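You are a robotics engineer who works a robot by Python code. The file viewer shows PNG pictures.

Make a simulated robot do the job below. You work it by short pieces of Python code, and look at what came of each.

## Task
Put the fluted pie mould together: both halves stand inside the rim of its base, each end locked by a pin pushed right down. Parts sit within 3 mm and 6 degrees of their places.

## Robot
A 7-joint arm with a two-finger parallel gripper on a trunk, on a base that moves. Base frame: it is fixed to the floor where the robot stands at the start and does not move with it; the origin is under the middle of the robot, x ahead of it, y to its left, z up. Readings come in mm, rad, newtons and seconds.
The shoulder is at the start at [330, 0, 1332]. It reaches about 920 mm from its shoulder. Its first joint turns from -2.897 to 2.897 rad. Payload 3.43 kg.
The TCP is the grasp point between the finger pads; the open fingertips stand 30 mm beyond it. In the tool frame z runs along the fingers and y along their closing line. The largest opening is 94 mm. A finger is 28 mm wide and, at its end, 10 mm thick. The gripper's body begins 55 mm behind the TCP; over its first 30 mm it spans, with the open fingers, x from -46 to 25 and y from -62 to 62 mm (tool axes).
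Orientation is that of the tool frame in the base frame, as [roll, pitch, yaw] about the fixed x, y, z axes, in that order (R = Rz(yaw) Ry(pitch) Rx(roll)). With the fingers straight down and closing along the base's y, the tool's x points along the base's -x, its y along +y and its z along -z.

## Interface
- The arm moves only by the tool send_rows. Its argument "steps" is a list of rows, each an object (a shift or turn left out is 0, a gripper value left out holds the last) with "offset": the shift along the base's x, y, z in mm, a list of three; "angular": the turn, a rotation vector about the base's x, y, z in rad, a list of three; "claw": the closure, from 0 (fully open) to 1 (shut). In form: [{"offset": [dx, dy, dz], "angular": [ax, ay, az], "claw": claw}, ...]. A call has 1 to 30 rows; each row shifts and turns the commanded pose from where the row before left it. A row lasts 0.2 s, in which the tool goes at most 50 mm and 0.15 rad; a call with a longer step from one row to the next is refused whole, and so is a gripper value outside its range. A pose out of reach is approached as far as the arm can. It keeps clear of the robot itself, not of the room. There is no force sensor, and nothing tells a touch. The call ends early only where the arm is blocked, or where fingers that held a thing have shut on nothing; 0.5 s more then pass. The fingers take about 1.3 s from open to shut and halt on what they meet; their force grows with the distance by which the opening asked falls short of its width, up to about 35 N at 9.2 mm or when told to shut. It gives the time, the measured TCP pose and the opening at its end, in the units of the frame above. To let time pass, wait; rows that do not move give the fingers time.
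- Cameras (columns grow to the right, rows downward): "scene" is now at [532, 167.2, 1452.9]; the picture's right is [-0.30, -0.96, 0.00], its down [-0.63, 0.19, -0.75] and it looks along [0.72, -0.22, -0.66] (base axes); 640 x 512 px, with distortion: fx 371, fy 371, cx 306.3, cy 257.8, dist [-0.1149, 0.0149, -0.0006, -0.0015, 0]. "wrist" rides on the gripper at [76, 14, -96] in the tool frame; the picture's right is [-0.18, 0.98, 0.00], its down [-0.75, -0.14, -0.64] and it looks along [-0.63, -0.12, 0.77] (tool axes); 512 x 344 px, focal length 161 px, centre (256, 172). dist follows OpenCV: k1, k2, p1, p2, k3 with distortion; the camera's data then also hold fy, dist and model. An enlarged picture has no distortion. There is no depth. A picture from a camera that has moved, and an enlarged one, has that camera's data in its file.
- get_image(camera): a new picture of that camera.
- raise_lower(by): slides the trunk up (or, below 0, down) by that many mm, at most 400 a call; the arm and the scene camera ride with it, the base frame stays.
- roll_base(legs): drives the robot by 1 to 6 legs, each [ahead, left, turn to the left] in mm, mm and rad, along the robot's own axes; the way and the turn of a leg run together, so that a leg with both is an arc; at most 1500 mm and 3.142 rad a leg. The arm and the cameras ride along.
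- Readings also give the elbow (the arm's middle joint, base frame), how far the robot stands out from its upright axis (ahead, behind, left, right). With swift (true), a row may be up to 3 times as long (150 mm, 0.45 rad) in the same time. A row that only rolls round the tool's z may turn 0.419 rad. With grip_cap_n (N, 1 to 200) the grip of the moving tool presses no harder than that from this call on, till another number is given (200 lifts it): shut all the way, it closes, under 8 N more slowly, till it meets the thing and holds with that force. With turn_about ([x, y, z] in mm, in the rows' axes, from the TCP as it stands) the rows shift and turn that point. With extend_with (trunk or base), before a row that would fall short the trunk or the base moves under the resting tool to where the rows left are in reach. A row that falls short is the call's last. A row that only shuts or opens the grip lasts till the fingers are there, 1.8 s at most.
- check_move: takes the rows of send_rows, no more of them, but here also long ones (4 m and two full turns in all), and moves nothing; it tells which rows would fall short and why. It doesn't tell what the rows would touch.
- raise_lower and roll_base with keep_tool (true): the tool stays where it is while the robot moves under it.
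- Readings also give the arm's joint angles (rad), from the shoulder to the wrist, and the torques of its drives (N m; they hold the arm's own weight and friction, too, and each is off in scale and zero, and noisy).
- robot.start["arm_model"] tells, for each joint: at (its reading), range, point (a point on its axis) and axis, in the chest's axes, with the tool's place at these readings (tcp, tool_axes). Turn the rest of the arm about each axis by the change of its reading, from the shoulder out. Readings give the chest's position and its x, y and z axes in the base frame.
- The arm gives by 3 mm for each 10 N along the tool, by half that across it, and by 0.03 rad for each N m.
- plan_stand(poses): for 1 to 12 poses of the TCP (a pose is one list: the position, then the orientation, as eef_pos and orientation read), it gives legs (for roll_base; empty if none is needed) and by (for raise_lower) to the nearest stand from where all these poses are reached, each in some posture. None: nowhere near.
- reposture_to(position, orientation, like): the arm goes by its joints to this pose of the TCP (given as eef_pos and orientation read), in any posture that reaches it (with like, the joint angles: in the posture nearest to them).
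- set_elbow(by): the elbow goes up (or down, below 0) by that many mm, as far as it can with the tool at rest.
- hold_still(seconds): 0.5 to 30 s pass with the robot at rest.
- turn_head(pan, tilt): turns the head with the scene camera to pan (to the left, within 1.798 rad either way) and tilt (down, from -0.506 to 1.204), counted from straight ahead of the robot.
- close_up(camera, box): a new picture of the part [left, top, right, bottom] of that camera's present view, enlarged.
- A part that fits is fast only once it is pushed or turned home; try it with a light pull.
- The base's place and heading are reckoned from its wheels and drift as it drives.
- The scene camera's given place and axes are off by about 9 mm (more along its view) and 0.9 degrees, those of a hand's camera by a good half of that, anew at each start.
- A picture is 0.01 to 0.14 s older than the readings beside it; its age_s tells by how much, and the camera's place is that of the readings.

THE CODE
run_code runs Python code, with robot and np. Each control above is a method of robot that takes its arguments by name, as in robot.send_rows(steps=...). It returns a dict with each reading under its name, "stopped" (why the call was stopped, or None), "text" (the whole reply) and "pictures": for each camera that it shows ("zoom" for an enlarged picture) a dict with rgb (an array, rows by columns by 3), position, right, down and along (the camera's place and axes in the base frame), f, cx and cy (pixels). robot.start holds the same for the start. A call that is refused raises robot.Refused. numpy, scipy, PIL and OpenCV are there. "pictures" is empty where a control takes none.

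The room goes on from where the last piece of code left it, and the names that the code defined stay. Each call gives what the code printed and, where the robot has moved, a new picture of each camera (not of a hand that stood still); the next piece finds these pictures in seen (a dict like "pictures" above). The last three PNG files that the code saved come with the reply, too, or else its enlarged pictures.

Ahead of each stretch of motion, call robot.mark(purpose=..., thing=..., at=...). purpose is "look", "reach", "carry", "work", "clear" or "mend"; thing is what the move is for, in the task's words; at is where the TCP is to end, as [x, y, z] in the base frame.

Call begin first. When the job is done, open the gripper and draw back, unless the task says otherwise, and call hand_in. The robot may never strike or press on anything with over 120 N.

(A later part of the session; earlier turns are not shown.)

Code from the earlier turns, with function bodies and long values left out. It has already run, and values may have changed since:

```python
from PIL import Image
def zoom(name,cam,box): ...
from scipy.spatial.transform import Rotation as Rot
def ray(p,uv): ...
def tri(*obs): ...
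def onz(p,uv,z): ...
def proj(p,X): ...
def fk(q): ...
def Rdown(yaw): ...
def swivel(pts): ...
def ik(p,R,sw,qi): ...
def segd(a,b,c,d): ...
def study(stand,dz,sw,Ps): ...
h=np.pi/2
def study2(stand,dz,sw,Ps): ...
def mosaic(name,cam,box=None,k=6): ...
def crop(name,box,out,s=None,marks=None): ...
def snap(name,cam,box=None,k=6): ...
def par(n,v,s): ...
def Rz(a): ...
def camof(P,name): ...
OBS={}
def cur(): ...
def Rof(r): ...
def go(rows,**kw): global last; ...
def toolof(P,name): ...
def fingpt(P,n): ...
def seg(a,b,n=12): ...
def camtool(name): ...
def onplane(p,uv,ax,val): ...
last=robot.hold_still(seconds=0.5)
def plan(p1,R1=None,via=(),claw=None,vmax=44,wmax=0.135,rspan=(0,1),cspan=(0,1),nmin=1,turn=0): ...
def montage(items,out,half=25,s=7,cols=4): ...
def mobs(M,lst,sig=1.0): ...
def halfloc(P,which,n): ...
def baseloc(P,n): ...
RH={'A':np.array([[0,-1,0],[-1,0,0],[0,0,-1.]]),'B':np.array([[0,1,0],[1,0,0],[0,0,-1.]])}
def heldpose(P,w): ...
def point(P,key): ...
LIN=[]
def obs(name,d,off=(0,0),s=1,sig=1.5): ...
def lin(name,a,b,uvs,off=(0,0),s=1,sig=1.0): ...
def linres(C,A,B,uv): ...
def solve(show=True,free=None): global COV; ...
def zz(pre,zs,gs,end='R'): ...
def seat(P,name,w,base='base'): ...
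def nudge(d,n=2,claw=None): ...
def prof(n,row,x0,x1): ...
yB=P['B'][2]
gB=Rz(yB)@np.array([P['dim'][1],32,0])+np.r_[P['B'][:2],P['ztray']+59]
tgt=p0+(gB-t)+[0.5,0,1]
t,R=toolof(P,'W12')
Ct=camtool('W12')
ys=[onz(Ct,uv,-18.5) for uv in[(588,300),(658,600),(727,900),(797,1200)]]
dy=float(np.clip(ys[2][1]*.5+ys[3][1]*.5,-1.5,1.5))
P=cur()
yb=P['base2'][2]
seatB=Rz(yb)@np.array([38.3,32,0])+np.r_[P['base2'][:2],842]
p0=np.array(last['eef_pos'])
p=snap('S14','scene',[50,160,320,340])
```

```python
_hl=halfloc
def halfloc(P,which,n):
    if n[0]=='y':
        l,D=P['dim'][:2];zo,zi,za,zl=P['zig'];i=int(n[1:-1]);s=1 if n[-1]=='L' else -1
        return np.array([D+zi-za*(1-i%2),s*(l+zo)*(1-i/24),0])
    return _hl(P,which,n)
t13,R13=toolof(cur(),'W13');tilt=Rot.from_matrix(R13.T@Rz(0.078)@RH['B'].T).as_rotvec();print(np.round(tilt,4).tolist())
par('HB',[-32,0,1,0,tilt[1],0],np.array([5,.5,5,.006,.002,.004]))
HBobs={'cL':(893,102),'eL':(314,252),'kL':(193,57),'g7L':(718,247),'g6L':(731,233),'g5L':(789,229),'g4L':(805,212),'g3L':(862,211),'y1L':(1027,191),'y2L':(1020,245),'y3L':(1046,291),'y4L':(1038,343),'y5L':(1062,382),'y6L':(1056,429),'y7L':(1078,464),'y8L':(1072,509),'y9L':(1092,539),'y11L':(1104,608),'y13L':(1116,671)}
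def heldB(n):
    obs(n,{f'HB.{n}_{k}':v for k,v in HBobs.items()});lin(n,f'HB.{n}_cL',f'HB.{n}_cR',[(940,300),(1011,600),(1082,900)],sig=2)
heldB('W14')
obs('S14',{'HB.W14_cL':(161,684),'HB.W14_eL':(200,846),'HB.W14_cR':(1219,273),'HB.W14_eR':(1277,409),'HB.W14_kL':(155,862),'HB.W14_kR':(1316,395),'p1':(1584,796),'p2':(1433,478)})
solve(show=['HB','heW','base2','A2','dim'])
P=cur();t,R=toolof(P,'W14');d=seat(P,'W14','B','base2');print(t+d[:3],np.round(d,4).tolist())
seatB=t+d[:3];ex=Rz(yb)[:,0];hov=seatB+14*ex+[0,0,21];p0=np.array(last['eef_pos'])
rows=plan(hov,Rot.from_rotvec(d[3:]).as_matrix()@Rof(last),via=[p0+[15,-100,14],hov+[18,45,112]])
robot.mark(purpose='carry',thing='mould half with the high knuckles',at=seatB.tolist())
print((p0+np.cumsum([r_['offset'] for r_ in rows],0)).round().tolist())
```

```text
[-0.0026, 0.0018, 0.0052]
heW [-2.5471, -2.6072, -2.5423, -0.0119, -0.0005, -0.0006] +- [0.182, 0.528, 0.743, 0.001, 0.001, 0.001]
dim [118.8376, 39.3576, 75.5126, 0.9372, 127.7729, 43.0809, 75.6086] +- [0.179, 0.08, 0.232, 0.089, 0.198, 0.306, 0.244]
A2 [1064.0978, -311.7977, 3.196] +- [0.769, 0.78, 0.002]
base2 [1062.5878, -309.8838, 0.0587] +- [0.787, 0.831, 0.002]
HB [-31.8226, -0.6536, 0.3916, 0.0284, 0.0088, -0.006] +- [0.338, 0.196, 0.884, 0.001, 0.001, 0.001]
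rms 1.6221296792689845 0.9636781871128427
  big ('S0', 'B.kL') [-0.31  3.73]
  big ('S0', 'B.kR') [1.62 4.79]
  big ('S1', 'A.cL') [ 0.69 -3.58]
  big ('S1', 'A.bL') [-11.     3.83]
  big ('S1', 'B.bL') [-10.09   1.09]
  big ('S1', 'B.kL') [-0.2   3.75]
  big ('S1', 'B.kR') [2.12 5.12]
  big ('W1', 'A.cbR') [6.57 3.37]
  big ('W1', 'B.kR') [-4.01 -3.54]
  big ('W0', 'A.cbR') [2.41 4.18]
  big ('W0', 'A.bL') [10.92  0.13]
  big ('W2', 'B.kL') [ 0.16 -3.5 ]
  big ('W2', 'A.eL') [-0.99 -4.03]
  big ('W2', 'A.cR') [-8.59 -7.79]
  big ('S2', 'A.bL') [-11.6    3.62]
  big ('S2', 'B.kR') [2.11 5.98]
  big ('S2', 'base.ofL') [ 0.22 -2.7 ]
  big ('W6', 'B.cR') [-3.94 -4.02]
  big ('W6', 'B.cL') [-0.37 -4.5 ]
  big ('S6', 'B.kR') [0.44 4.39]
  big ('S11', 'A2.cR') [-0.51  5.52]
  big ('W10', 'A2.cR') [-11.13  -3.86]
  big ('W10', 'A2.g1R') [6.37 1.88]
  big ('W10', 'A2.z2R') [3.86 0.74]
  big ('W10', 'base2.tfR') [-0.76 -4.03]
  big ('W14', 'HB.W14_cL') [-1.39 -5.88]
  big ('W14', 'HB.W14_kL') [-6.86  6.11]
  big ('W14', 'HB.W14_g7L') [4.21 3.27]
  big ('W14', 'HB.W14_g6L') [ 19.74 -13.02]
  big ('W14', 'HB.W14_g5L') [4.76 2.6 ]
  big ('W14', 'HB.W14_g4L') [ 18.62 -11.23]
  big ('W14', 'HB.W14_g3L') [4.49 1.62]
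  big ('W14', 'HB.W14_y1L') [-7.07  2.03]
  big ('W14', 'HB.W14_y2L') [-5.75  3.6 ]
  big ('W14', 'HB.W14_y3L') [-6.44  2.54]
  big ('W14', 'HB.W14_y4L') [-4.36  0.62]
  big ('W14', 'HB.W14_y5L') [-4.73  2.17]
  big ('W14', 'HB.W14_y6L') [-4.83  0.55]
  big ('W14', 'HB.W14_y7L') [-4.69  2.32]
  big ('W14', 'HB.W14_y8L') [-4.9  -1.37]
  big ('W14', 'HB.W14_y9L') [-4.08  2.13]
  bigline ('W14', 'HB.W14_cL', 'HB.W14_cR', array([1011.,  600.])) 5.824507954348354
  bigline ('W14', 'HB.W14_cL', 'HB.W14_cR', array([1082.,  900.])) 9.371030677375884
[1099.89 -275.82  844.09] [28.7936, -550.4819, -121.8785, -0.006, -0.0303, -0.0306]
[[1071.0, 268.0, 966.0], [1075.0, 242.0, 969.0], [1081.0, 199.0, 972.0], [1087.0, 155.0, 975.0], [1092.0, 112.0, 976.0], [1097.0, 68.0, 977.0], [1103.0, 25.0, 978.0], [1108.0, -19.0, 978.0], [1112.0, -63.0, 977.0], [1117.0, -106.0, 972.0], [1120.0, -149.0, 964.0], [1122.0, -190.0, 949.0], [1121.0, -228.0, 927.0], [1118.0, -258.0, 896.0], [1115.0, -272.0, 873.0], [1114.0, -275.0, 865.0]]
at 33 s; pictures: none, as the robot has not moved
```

```python
for k in('g6L','g4L'):del HBobs[k];del OBS[('W14','HB.W14_'+k)]
HBobs['kL']=(187,58);obs('W14',{'HB.W14_kL':(187,58)},sig=2.5)
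for k in('cL','eL'):obs('W14',{'HB.W14_'+k:HBobs[k]},sig=2.5)
solve(show=['HB','heW','base2','A2','dim','zig'])
P=cur();t,R=toolof(P,'W14');d=seat(P,'W14','B','base2');print(t+d[:3],np.round(d,4).tolist())
```

```text
heW [-2.4588, -2.3804, -2.6417, -0.0107, -0.0011, -0.0013] +- [0.182, 0.529, 0.744, 0.001, 0.001, 0.001]
dim [118.7739, 39.0988, 76.4907, 0.9058, 127.5282, 43.966, 77.1951] +- [0.18, 0.081, 0.243, 0.097, 0.2, 0.311, 0.267]
zig [0.5537, 2.5552, 2.0819, -1.2114] +- [0.062, 0.053, 0.028, 0.074]
A2 [1063.6526, -311.5398, 3.1947] +- [0.77, 0.781, 0.002]
base2 [1062.5089, -310.0466, 0.0584] +- [0.787, 0.831, 0.002]
HB [-31.8677, -0.3585, -0.0187, 0.0197, 0.0082, -0.0046] +- [0.338, 0.204, 0.888, 0.001, 0.001, 0.002]
rms 1.1879422818099972 0.7849888320821101
  big ('S1', 'A.bL') [-9.82  4.08]
  big ('S1', 'B.kR') [1.18 3.6 ]
  big ('W1', 'A.cbR') [4.4  2.35]
  big ('W2', 'A.cR') [-5.83 -6.02]
  big ('S2', 'A.bL') [-10.26   3.92]
  big ('S2', 'B.kR') [1.24 4.3 ]
  big ('S2', 'base.ofL') [ 0.12 -2.53]
  big ('S11', 'A2.cR') [-0.69  4.64]
  big ('W10', 'A2.cR') [-8.88 -2.5 ]
  big ('W10', 'A2.g1R') [5.26 1.28]
  big ('W14', 'HB.W14_kL') [-9.48  6.27]
  big ('W14', 'HB.W14_g7L') [11.49 -1.55]
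  big ('W14', 'HB.W14_g5L') [12.63 -2.26]
  big ('W14', 'HB.W14_g3L') [13.03 -3.3 ]
  big ('W14', 'HB.W14_y1L') [-5.22 -0.17]
  big ('W14', 'HB.W14_y2L') [-4.42  1.8 ]
  big ('W14', 'HB.W14_y3L') [-4.72  0.96]
  big ('W14', 'HB.W14_y6L') [-3.69 -0.2 ]
  big ('W14', 'HB.W14_y8L') [-3.84 -1.7 ]
  bigline ('W14', 'HB.W14_cL', 'HB.W14_cR', array([1082.,  900.])) 7.254777313100727
[1099.49 -275.96  843.34] [28.7098, -550.6965, -122.2779, -0.0059, -0.0215, -0.0295]
at 33 s; pictures: none, as the robot has not moved
```

```python
gpts={k:HBobs.pop(k) for k in('g7L','g5L','g3L')}
for k in gpts:del OBS[('W14','HB.W14_'+k)]
solve(show=['HB','heW','base2','A2','dim','zig'])
P=cur();t,R=toolof(P,'W14');d=seat(P,'W14','B','base2');print(t+d[:3],np.round(d,4).tolist())
Ct=camtool('W14');zb=60+P['HB'][2]
for k,uv in {**gpts,**HBobs,'y0':(999,141)}.items():print(k,onz(Ct,uv,zb if k[0] in 'gy' else zb-(78.5 if k[0]!='k' else 79.7)))
```

```text
heW [-2.1578, -1.7291, -2.7252, -0.0069, -0.0027, -0.0037] +- [0.183, 0.53, 0.745, 0.001, 0.001, 0.001]
dim [118.4406, 38.3228, 78.8205, 0.455, 127.2428, 45.6871, 79.8427] +- [0.18, 0.087, 0.263, 0.099, 0.2, 0.32, 0.29]
zig [1.6405, 1.4058, 2.1283, 0.1057] +- [0.077, 0.072, 0.028, 0.094]
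A2 [1062.4054, -310.8256, 3.1919] +- [0.771, 0.781, 0.002]
base2 [1062.2485, -310.2422, 0.0581] +- [0.788, 0.832, 0.002]
HB [-32.0641, 0.131, 0.2669, 0.0001, 0.0022, 0.0018] +- [0.338, 0.206, 0.891, 0.002, 0.001, 0.002]
rms 0.610945799042218 0.6400073006431247
  big ('W10', 'A2.cR') [-3.52  0.64]
  bigline ('W10', 'A2.cR', 'A2.cL', array([326., 600.])) 3.708259073484813
[1098.53 -276.01  842.9 ] [28.0965, -550.9019, -122.6144, -0.001, -0.0015, -0.0242]
g7L [ 85.02 -38.11  60.27]
g5L [ 85.02 -28.58  60.27]
g3L [ 84.98 -18.98  60.27]
cL [ 86.32   0.32 -18.23]
eL [ 86.5  -38.13 -18.23]
kL [ 95.3  -38.36 -19.43]
y1L [83.05  1.6  60.27]
y2L [78.22 -0.52 60.27]
y3L [73.13  1.65 60.27]
y4L [67.97 -0.65 60.27]
y5L [63.16  1.54 60.27]
y6L [57.97 -0.48 60.27]
y7L [53.23  1.65 60.27]
y8L [47.75 -0.41 60.27]
y9L [43.29  1.67 60.27]
y11L [33.32  1.55 60.27]
y13L [23.4   1.6  60.27]
y0 [88.06 -0.61 60.27]
at 33 s; pictures: none, as the robot has not moved
```

```python
yb=P['base2'][2];seatB=t+d[:3];ex=Rz(yb)[:,0];hov=seatB+14*ex+[0,0,21];p0=np.array(last['eef_pos'])
rows=plan(hov,Rot.from_rotvec(d[3:]).as_matrix()@Rof(last),via=[p0+[15,-100,14],hov+[18,45,112]])
robot.mark(purpose='carry',thing='mould half with the high knuckles',at=seatB.tolist())
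go(rows);print(hov)
p=snap('W15','wrist',[0,0,320,205]);crop('W15',(0,0,1920,1230),'a',0.8);crop('W15',(200,0,1200,500),'b',1.5);crop('W15',(1200,0,1700,600),'c',2)
```

```text
16 rows; stopped: None
  clock 37.0
  eef_pos [1113.2, -277.5, 865.1]
  orientation [3.14, 0.0, 1.623]
  gripper_width 7.2
  joint angles [-0.237, 1.171, 1.752, 1.182, -1.253, -1.264, 0.485]
  joint torques [0.24, 22.3, -9.4, 2.92, -1.18, -0.01, -0.06]
  elbow [980.0, 5.7, 1184.2]
  chest position [640.1, -38.8, 1331.3]
[1112.51 -275.2   863.9 ]
at 37 s; pictures: scene, wrist, a.png, b.png, c.png
```

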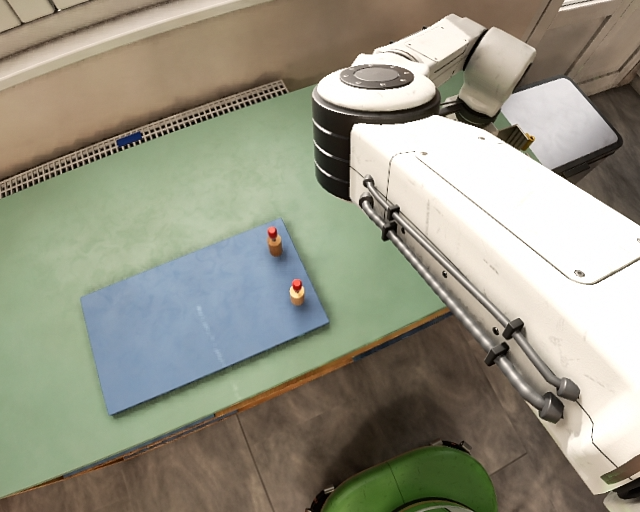

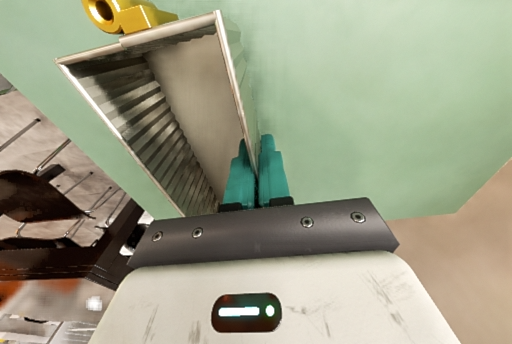

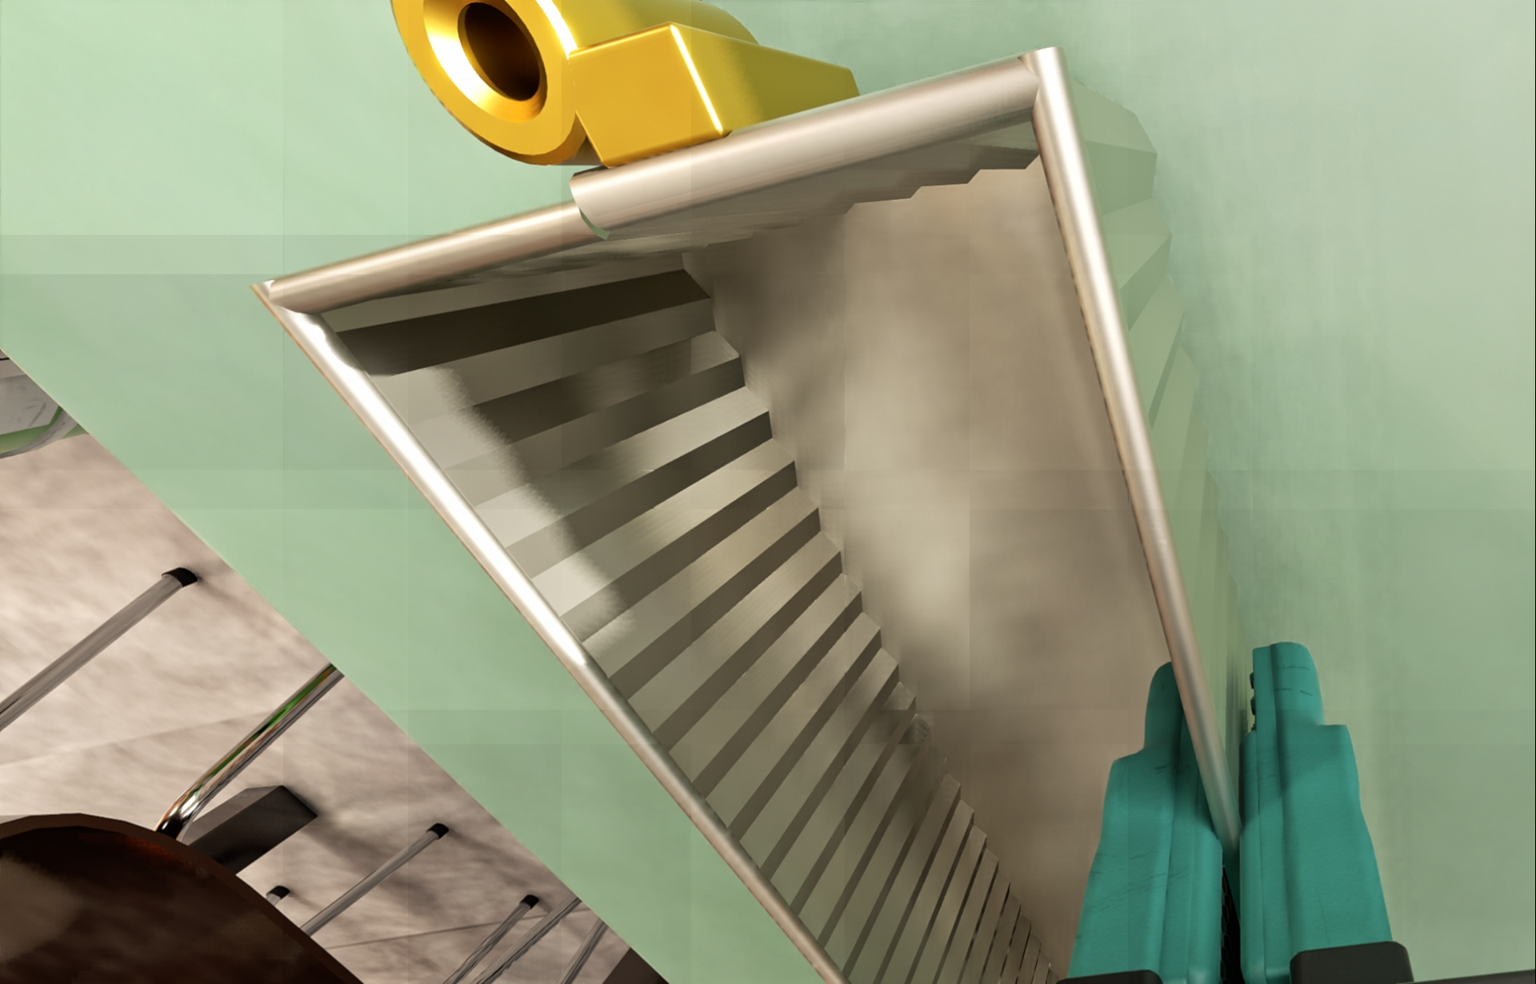

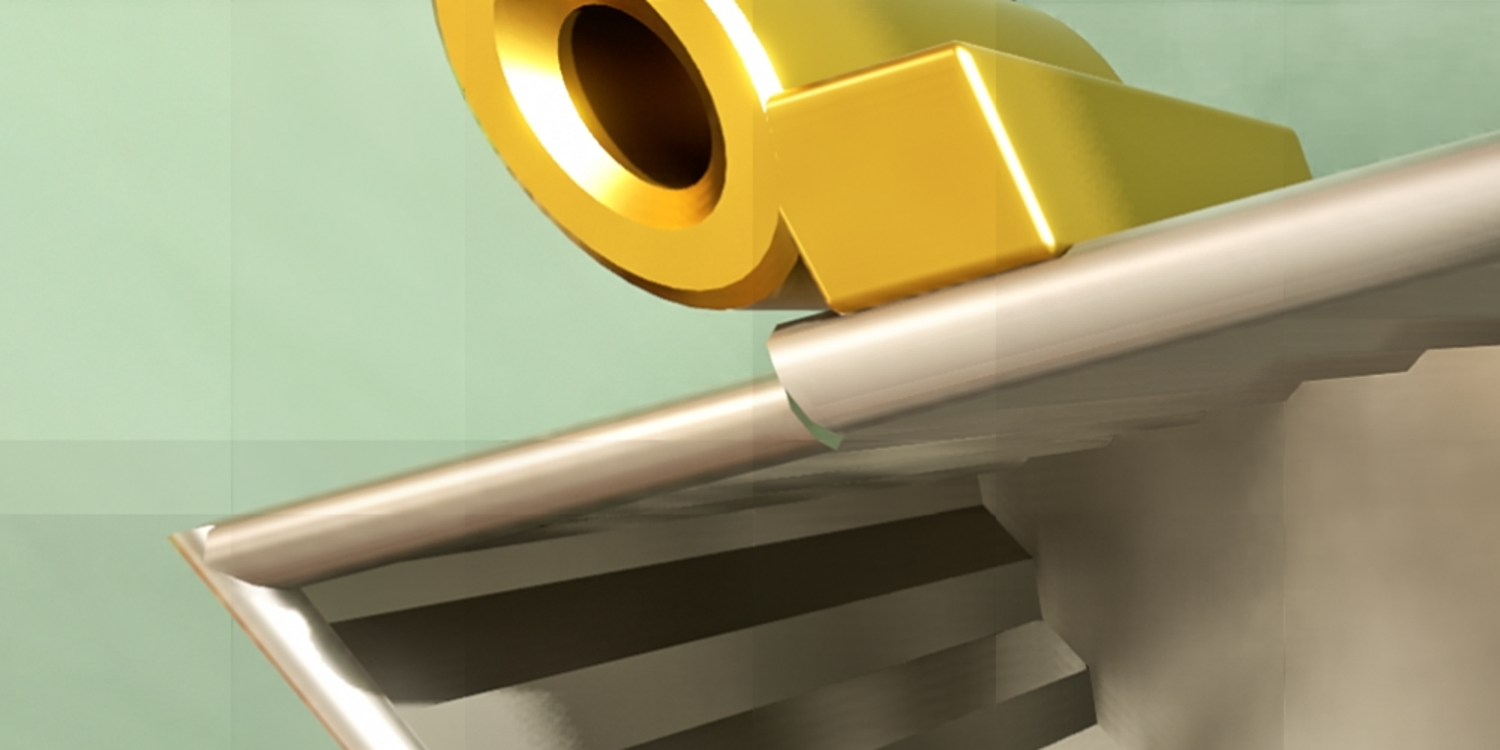

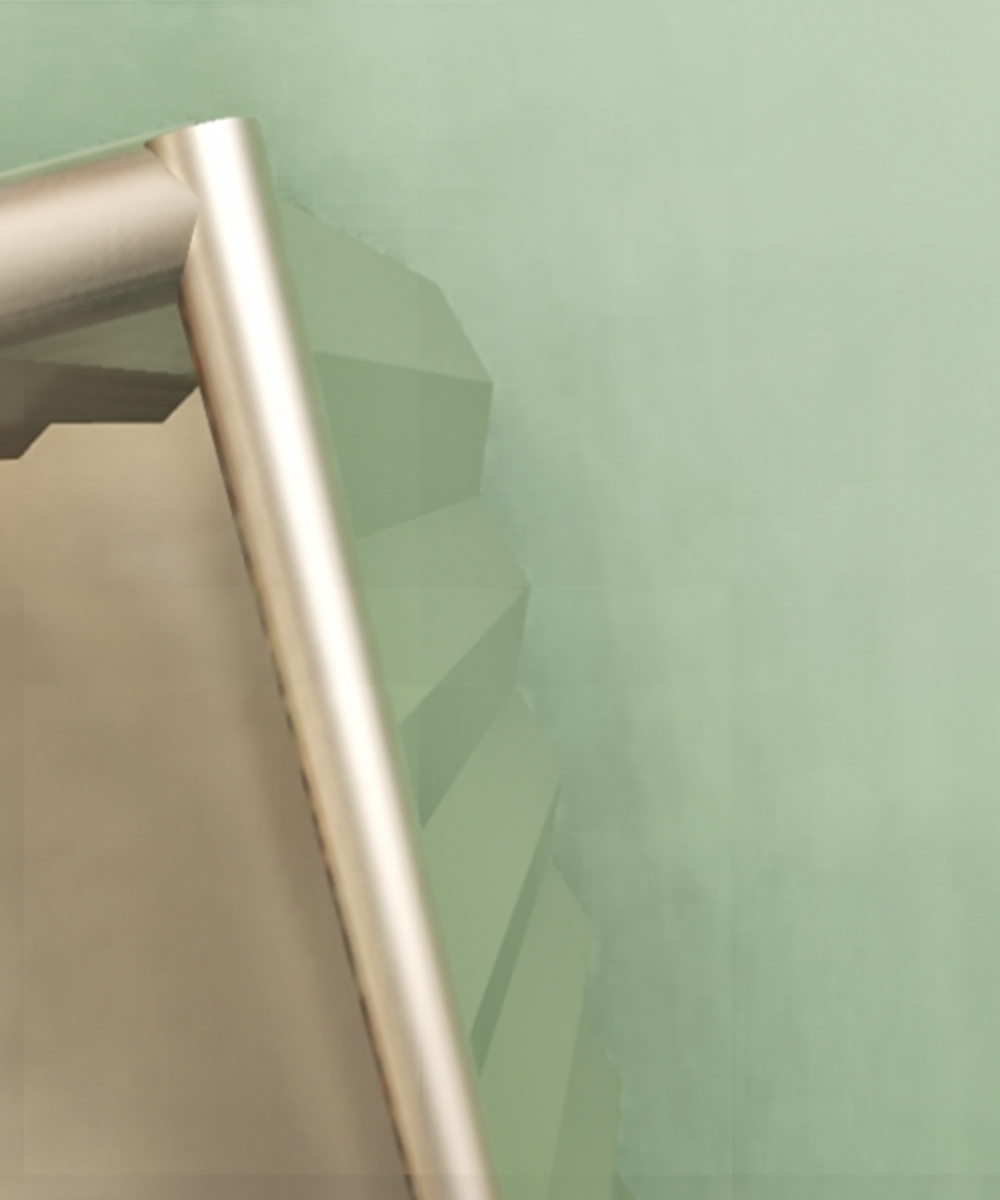

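```python
obs('W15',{f'A2.z{i}R':uv for i,uv in {1:(685,269),2:(710,298),3:(714,330),4:(739,356),5:(744,386),6:(768,411),7:(772,438),8:(794,461),9:(797,487),10:(818,508),11:(821,531),12:(840,551),14:(861,592),16:(880,628),18:(898,663),20:(915,698)}.items()},(0,0),0.8)
lin('W15','A2.cR','A2.eR',[(750,421),(400,518)],(200,0),1.5,1.5);lin('W15','A2.cR','A2.cL',[(378,740)],(200,0),1.5,2);lin('W15','A2.cR','A2.cL',[(538,600),(833,980)],(0,0),.8,2)
solve(show=['HB','base2','A2','nW15'])
P=cur();d=seat(P,'W15','B','base2');print(np.round(d,4).tolist(),np.round(np.std([seat(Q,'W15','B','base2') for Q in COV],0),4).tolist())
def seatA(P,name,key='A2'):
    Q=dict(P);Q['bb']=P[key]-[0,0,np.pi];return seat(Q,name,'B','bb')
d=seatA(P,'W15');print(np.round(d,4).tolist(),np.round(np.std([seatA(Q,'W15') for Q in COV],0),4).tolist())
p=snap('S15','scene',[465,95,571,180]);C=camof(P,'S15')
crop('S15',(200,150,650,500),'a',2.5,[proj(C,point(P,k)) for k in['HB.W15_kR','HB.W15_eR','A2.eL']])
C=camof(P,'W15');crop('W15',(300,300,1400,1230),'b',1.2,[proj(C,X) for X in seg(point(P,'A2.cR'),point(P,'A2.cL'),20)]+[proj(C,point(P,f'A2.z{i}R')) for i in range(2,40,2)])
```

```text
A2 [1062.4453, -310.6227, 3.1931] +- [0.61, 0.642, 0.002]
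base2 [1062.1318, -309.699, 0.0583] +- [0.643, 0.714, 0.002]
HB [-32.2284, 0.078, 0.1519, -0.0008, 0.0033, 0.0013] +- [0.335, 0.205, 0.889, 0.002, 0.001, 0.002]
nW15 [0.1633, -0.5315, 0.3184, 0.0017, -0.0016, -0.0007] 
rms 0.6190571476483123 0.9424184084477341
  big ('W10', 'A2.cR') [-3.63  0.22]
  bigline ('W10', 'A2.cR', 'A2.cL', array([326., 600.])) 3.9155267724724228
  bigline ('W15', 'A2.cR', 'A2.cL', array([672.62, 750.12])) -9.1343910137269
[-15.3591, 1.4057, -23.0605, -0.004, 0.0033, 0.008] [0.4569, 0.3686, 0.3716, 0.0015, 0.0021, 0.0026]
[-14.8147, 0.2365, -23.0605, -0.004, 0.0033, 0.0013] [0.3342, 0.1539, 0.3716, 0.0015, 0.0021, 0.0023]
at 37 s; pictures: a.png, b.png
```

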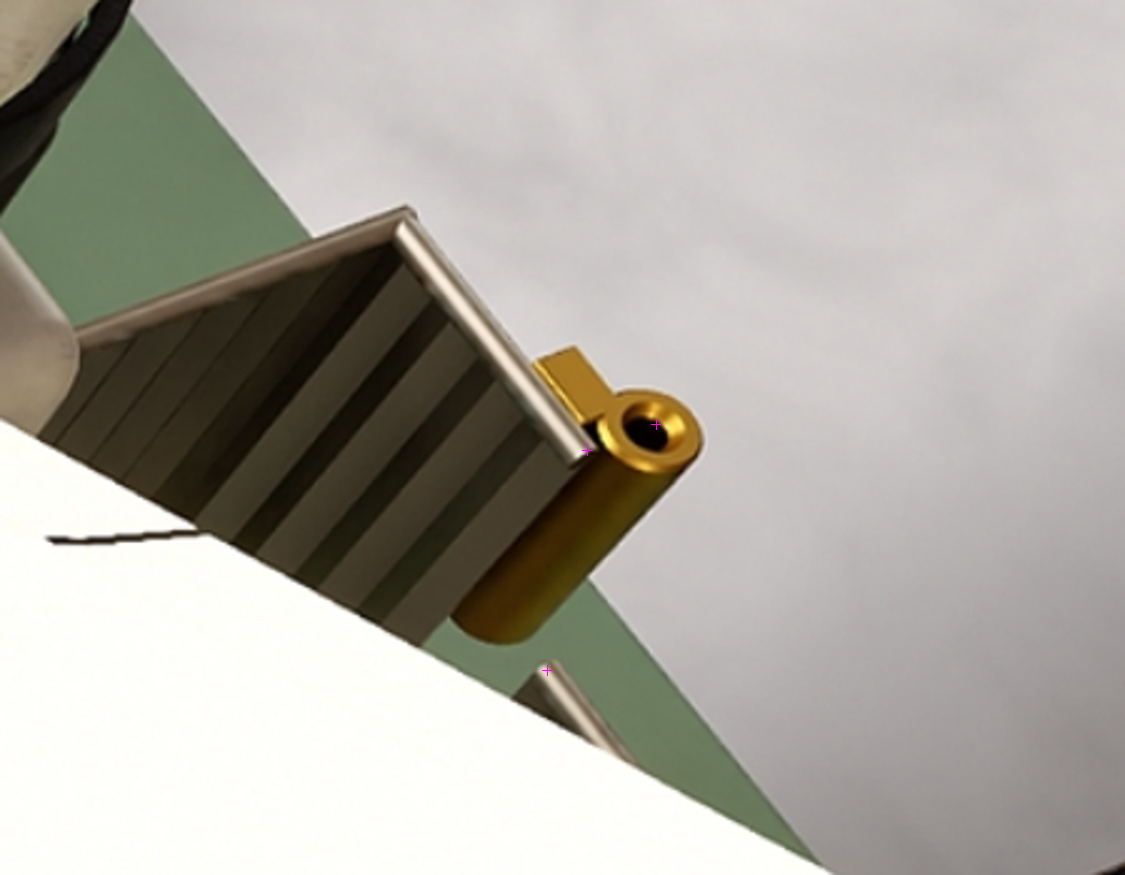

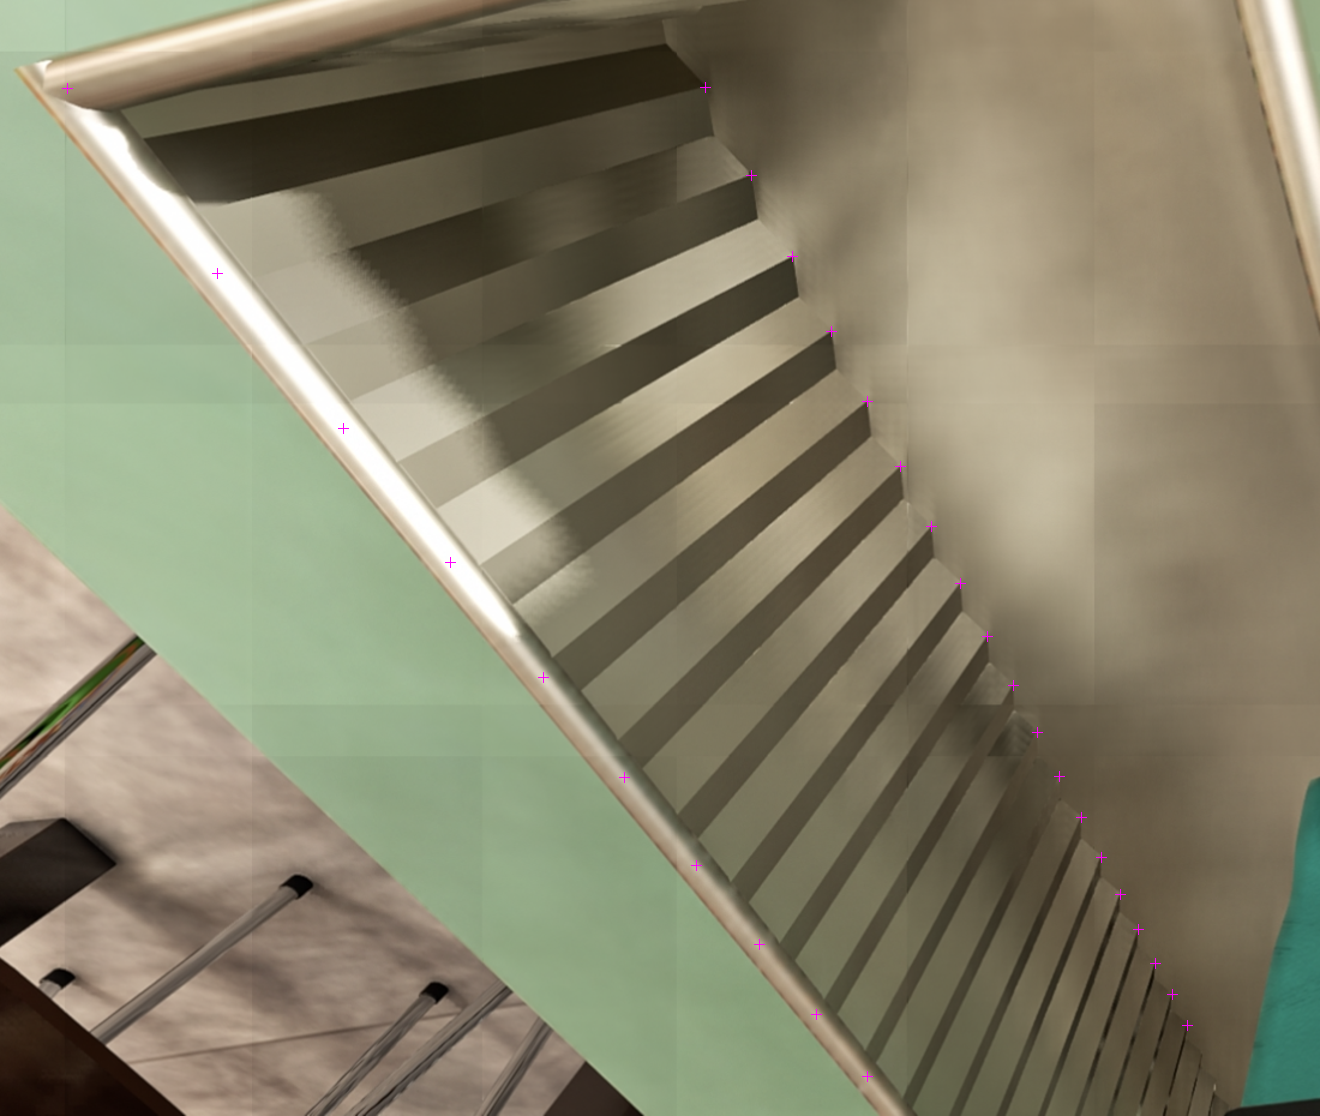

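```python
LIN[:]=[l for l in LIN if not((l[0]=='W15' and abs(l[3][0]-672.6)<1) or (l[0]=='W10' and l[3][0]==326))]
obs('S15',{'HB.W15_kR':(652,429),'HB.W15_eR':(583,457),'HB.W15_cR':(401,222),'A2.eL':(546,667)},(200,150),2.5,1)
solve(show=['HB','base2','A2','nW15'])
P=cur();d=seatA(P,'W15');d0=seat(P,'W15','B','base2');print(np.round(d,4).tolist(),np.round(d0,4).tolist())
m=0.7*d+0.3*d0
go(nudge([d[0]+0.8,m[1],-8.5,m[3]*.8,m[4]*.8,m[5]],4))
p=snap('W16','wrist',[0,0,320,205]);crop('W16',(0,0,1920,1230),'a',0.8);crop('W16',(100,0,1600,600),'b',1)
p=snap('S16','scene',[465,95,571,180]);crop('S16',(200,150,650,500),'c',2.5)
print(np.round(seatA(P,'W16'),4).tolist())
```

```text
A2 [1062.6202, -310.5157, 3.1935] +- [0.591, 0.629, 0.002]
base2 [1062.3117, -309.8113, 0.0584] +- [0.627, 0.703, 0.002]
HB [-32.1635, 0.0222, 0.2925, -0.0014, 0.0032, 0.0021] +- [0.334, 0.188, 0.887, 0.002, 0.001, 0.002]
nW15 [0.1445, -0.4495, -0.0305, 0.0015, -0.0012, -0.0005] 
rms 0.6050010885568055 0.5886451857475278
[-14.5697, 0.2385, -22.3977, -0.0036, 0.0033, 0.0022] [-15.1011, 1.1805, -22.3977, -0.0036, 0.0033, 0.0087]
4 rows; stopped: None
  clock 38.3
  eef_pos [1098.9, -275.9, 856.8]
  orientation [3.138, -0.002, 1.632]
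  gripper_width 7.2
  joint angles [-0.253, 1.154, 1.768, 1.225, -1.225, -1.26, 0.44]
  joint torques [0.46, 20.97, -9.03, 2.88, -1.09, 0.19, -0.03]
  elbow [978.7, 6.9, 1173.6]
  chest position [640.1, -38.8, 1331.3]
[0.1154, 0.1272, -14.7819, -0.0042, 0.0039, -0.007]
at 38 s; pictures: scene, wrist, a.png, b.png, c.png
```

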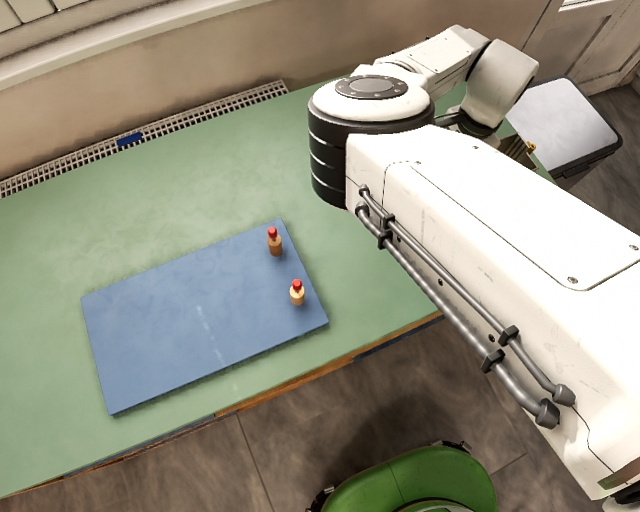

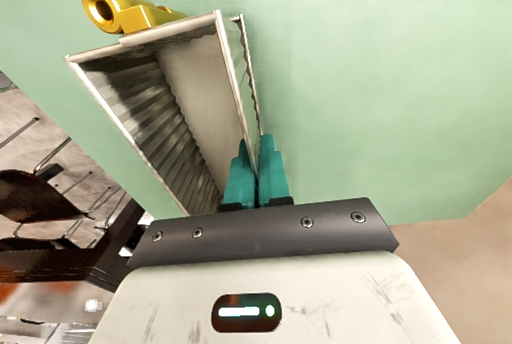

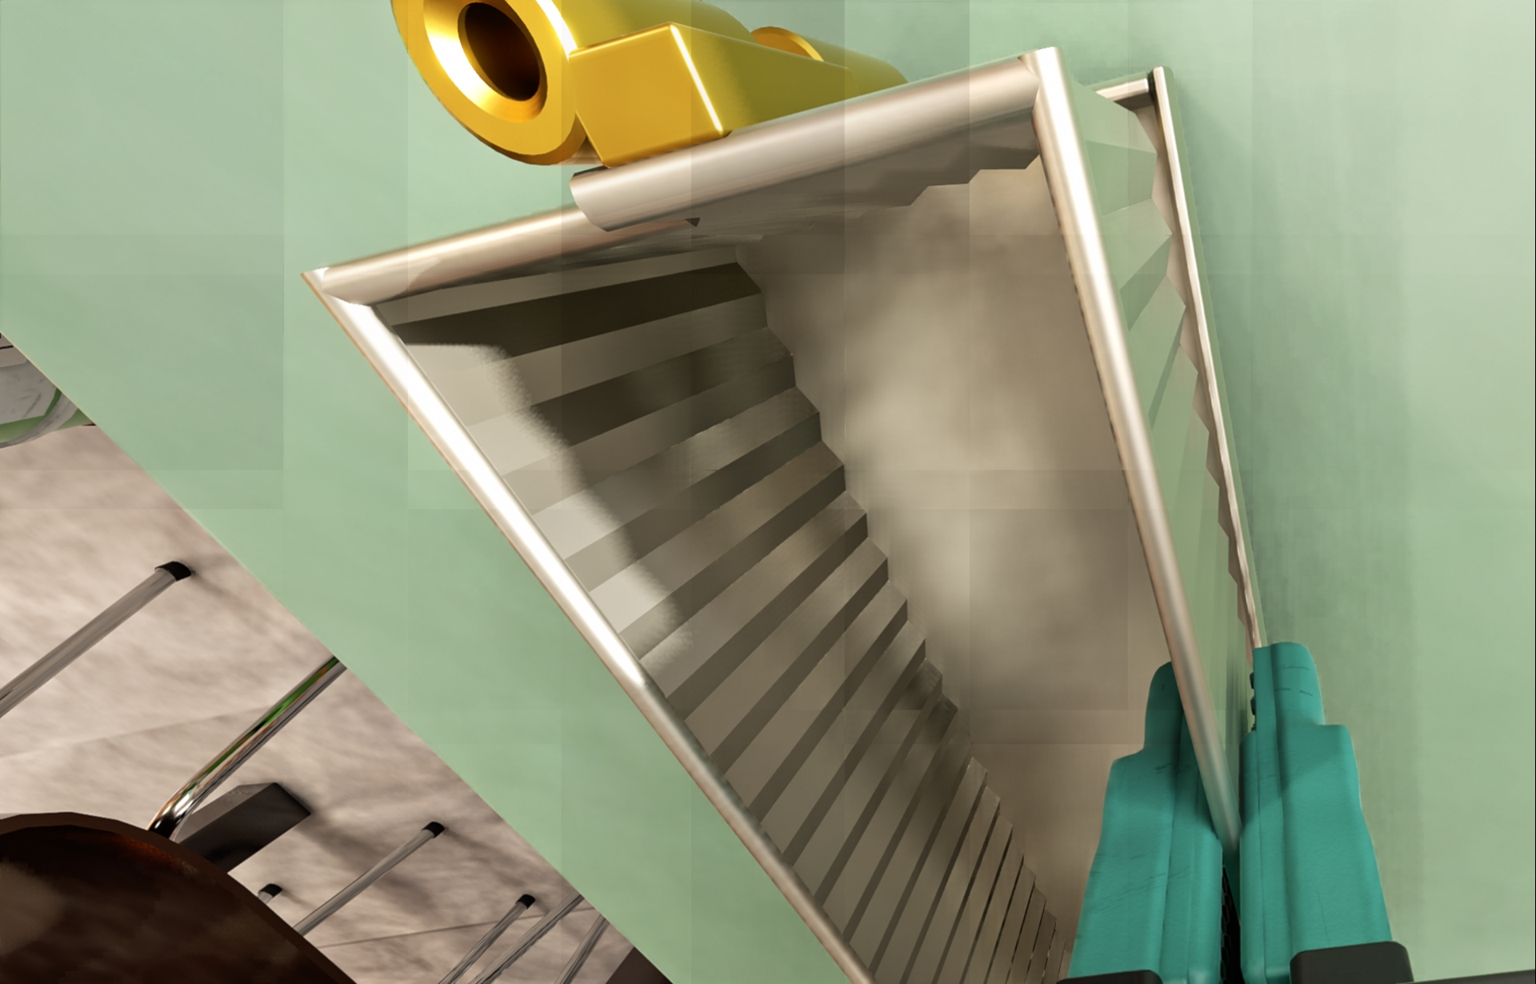

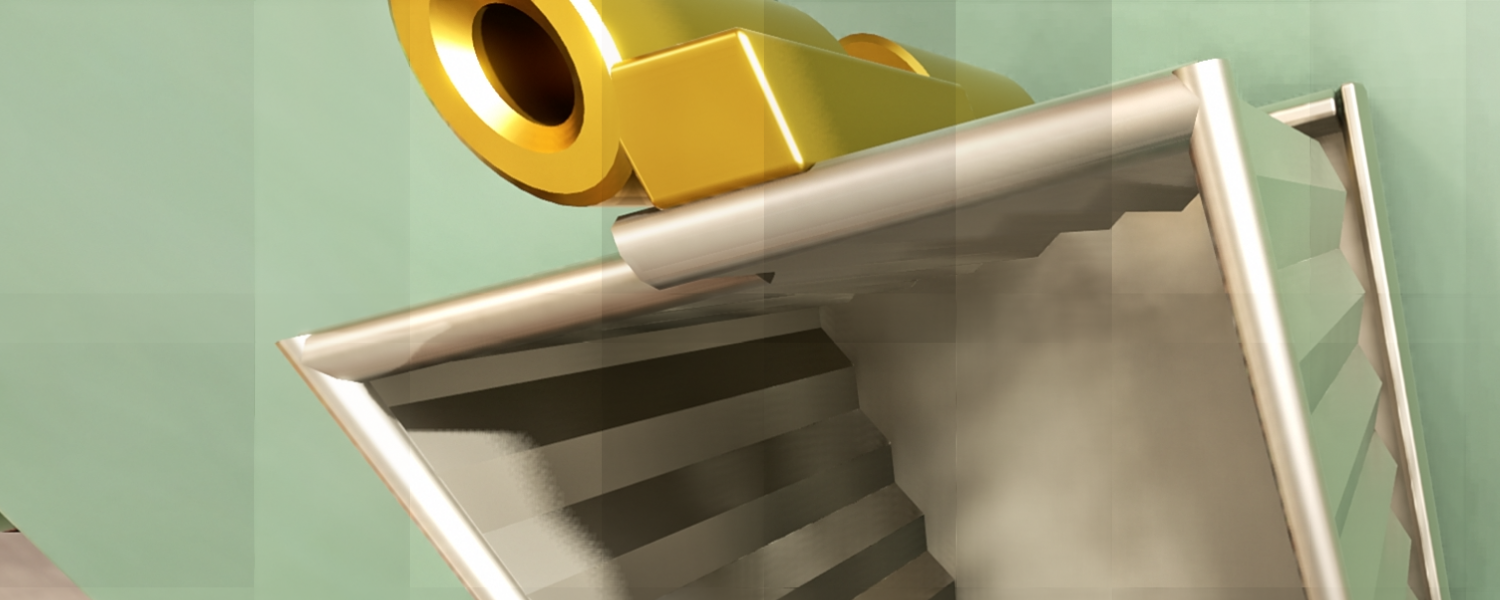

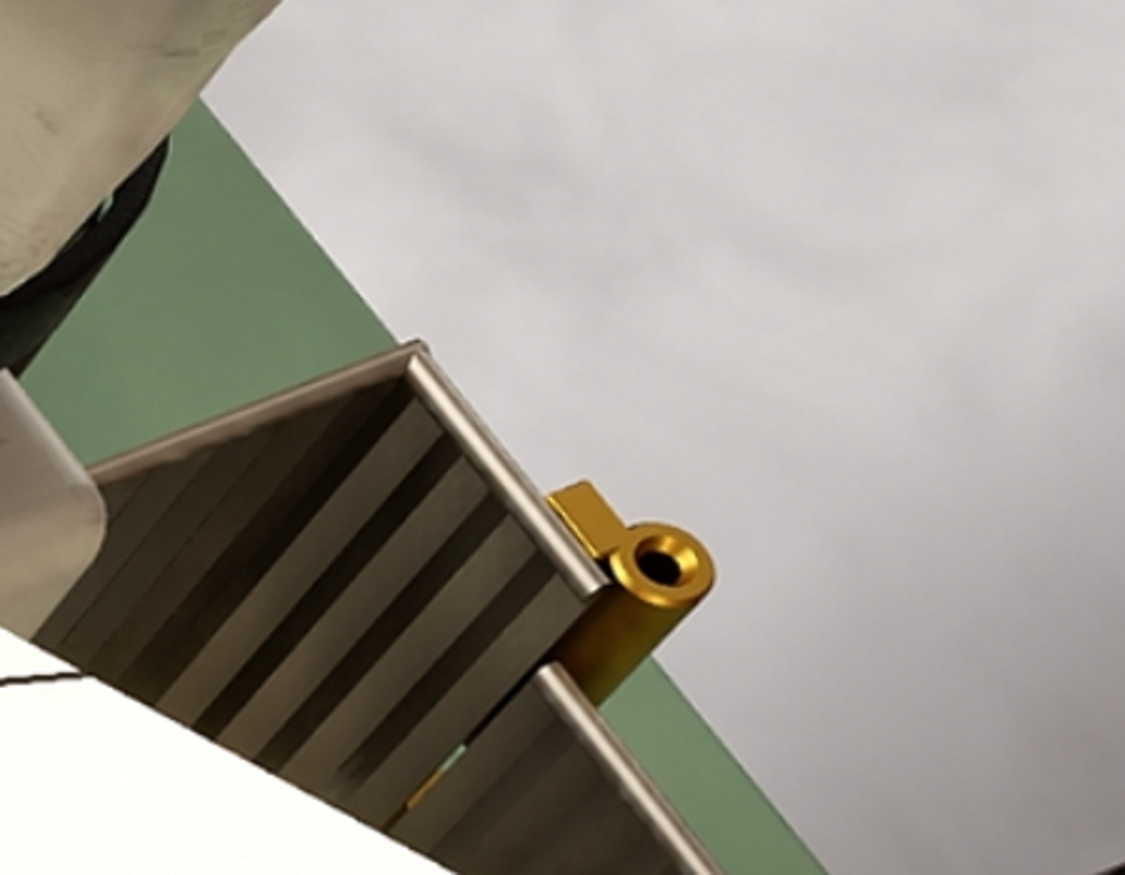

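```python
obs('W16',{f'A2.z{i}R':uv for i,uv in {1:(737,263),2:(762,293),3:(767,326),4:(792,355),5:(795,386),6:(819,412),8:(844,466),10:(866,514),12:(887,559),14:(907,601)}.items()},(0,0),0.8)
lin('W16','A2.cR','A2.eR',[(600,286),(420,335)],(100,0),1,2);lin('W16','A2.cR','A2.cL',[(498,595)],(100,0),1,2);lin('W16','A2.cR','A2.cL',[(862,980)],(0,0),.8,2)
obs('W16',{'base2.tfL':(1349,84),'base2.sfL':(1335,106)},(100,0));lin('W16','base2.rfL','base2.rfR',[(1435,598)],(100,0),1,1.5);lin('W16','base2.rfL','base2.rfR',[(1257,640)],(0,0),.8,1.5)
obs('S16',{'HB.W16_kR':(664,563),'HB.W16_eR':(595,591),'HB.W16_cR':(414,355),'A2.eL':(546,668)},(200,150),2.5,1)
solve(show=['HB','base2','A2','nW16'])
P=cur();d=seatA(P,'W16');d0=seat(P,'W16','B','base2');print(np.round(d,4).tolist(),np.round(d0,4).tolist())
def inbase(P,k,b='base2'):return Rz(-P[b][2])@(point(P,k)-np.r_[P[b][:2],P['bdim'][2]-P['rim'][2]])
for k in['HB.W16_cbL','HB.W16_cbR','HB.W16_kL','HB.W16_kR','A2.kR','A2.kL','A2.cbR','A2.cbL']:print(k,inbase(P,k))
```

```text
A2 [1062.5939, -310.68, 3.1939] +- [0.504, 0.557, 0.002]
base2 [1062.1781, -309.8421, 0.058] +- [0.521, 0.561, 0.002]
HB [-32.1735, 0.0187, 0.293, -0.0015, 0.0035, 0.0019] +- [0.331, 0.179, 0.882, 0.002, 0.001, 0.001]
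nW16 [0.176, 0.3712, -0.7353, 0.0017, -0.0006, -0.0006] 
rms 0.6026894159113659 0.613398822798119
  big ('S2', 'base.ofL') [-0.17 -2.4 ]
[-0.1077, -0.5454, -13.6377, -0.0062, 0.0046, -0.0061] [-0.7181, 0.4997, -13.6377, -0.0062, 0.0046, -0.0004]
HB.W16_cbL [ 39.28 118.26  14.15]
HB.W16_cbR [  39.39 -118.63   12.75]
HB.W16_kL [  0.55 126.55  93.56]
HB.W16_kR [   0.67 -127.9    92.06]
A2.kR [  1.09 126.37  45.41]
A2.kL [  -0.36 -128.09   45.41]
A2.cbR [-37.29 117.8    0.  ]
A2.cbL [ -38.64 -119.09    0.  ]
at 38 s; pictures: none, as the robot has not moved
```

```python
rows=[{'offset':[-0.3,-0.2,-2.0],'angular':[-0.005,0.004,-0.003]}]+nudge([0,0,-13.0],4)
go(rows)
p=snap('W17','wrist',[0,0,320,205]);crop('W17',(0,0,1920,1230),'a',0.8);crop('W17',(100,0,1600,600),'b',1)
p=snap('S17','scene',[465,95,571,180]);crop('S17',(200,150,650,500),'c',2.5)
print(np.round(seatA(P,'W17'),4).tolist())
```

```text
5 rows; stopped: None
  clock 39.5
  eef_pos [1098.5, -275.2, 843.9]
  orientation [3.142, 0.001, 1.633]
  gripper_width 7.2
  joint angles [-0.244, 1.131, 1.768, 1.19, -1.216, -1.241, 0.459]
  joint torques [0.37, 20.73, -8.14, 2.21, -1.03, -0.03, -0.08]
  elbow [971.2, 4.8, 1165.3]
  chest position [640.0, -38.8, 1331.4]
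[-0.0864, -1.1366, -1.3551, -0.0017, 0.0007, -0.0065]
at 40 s; pictures: scene, wrist, a.png, b.png, c.png
```

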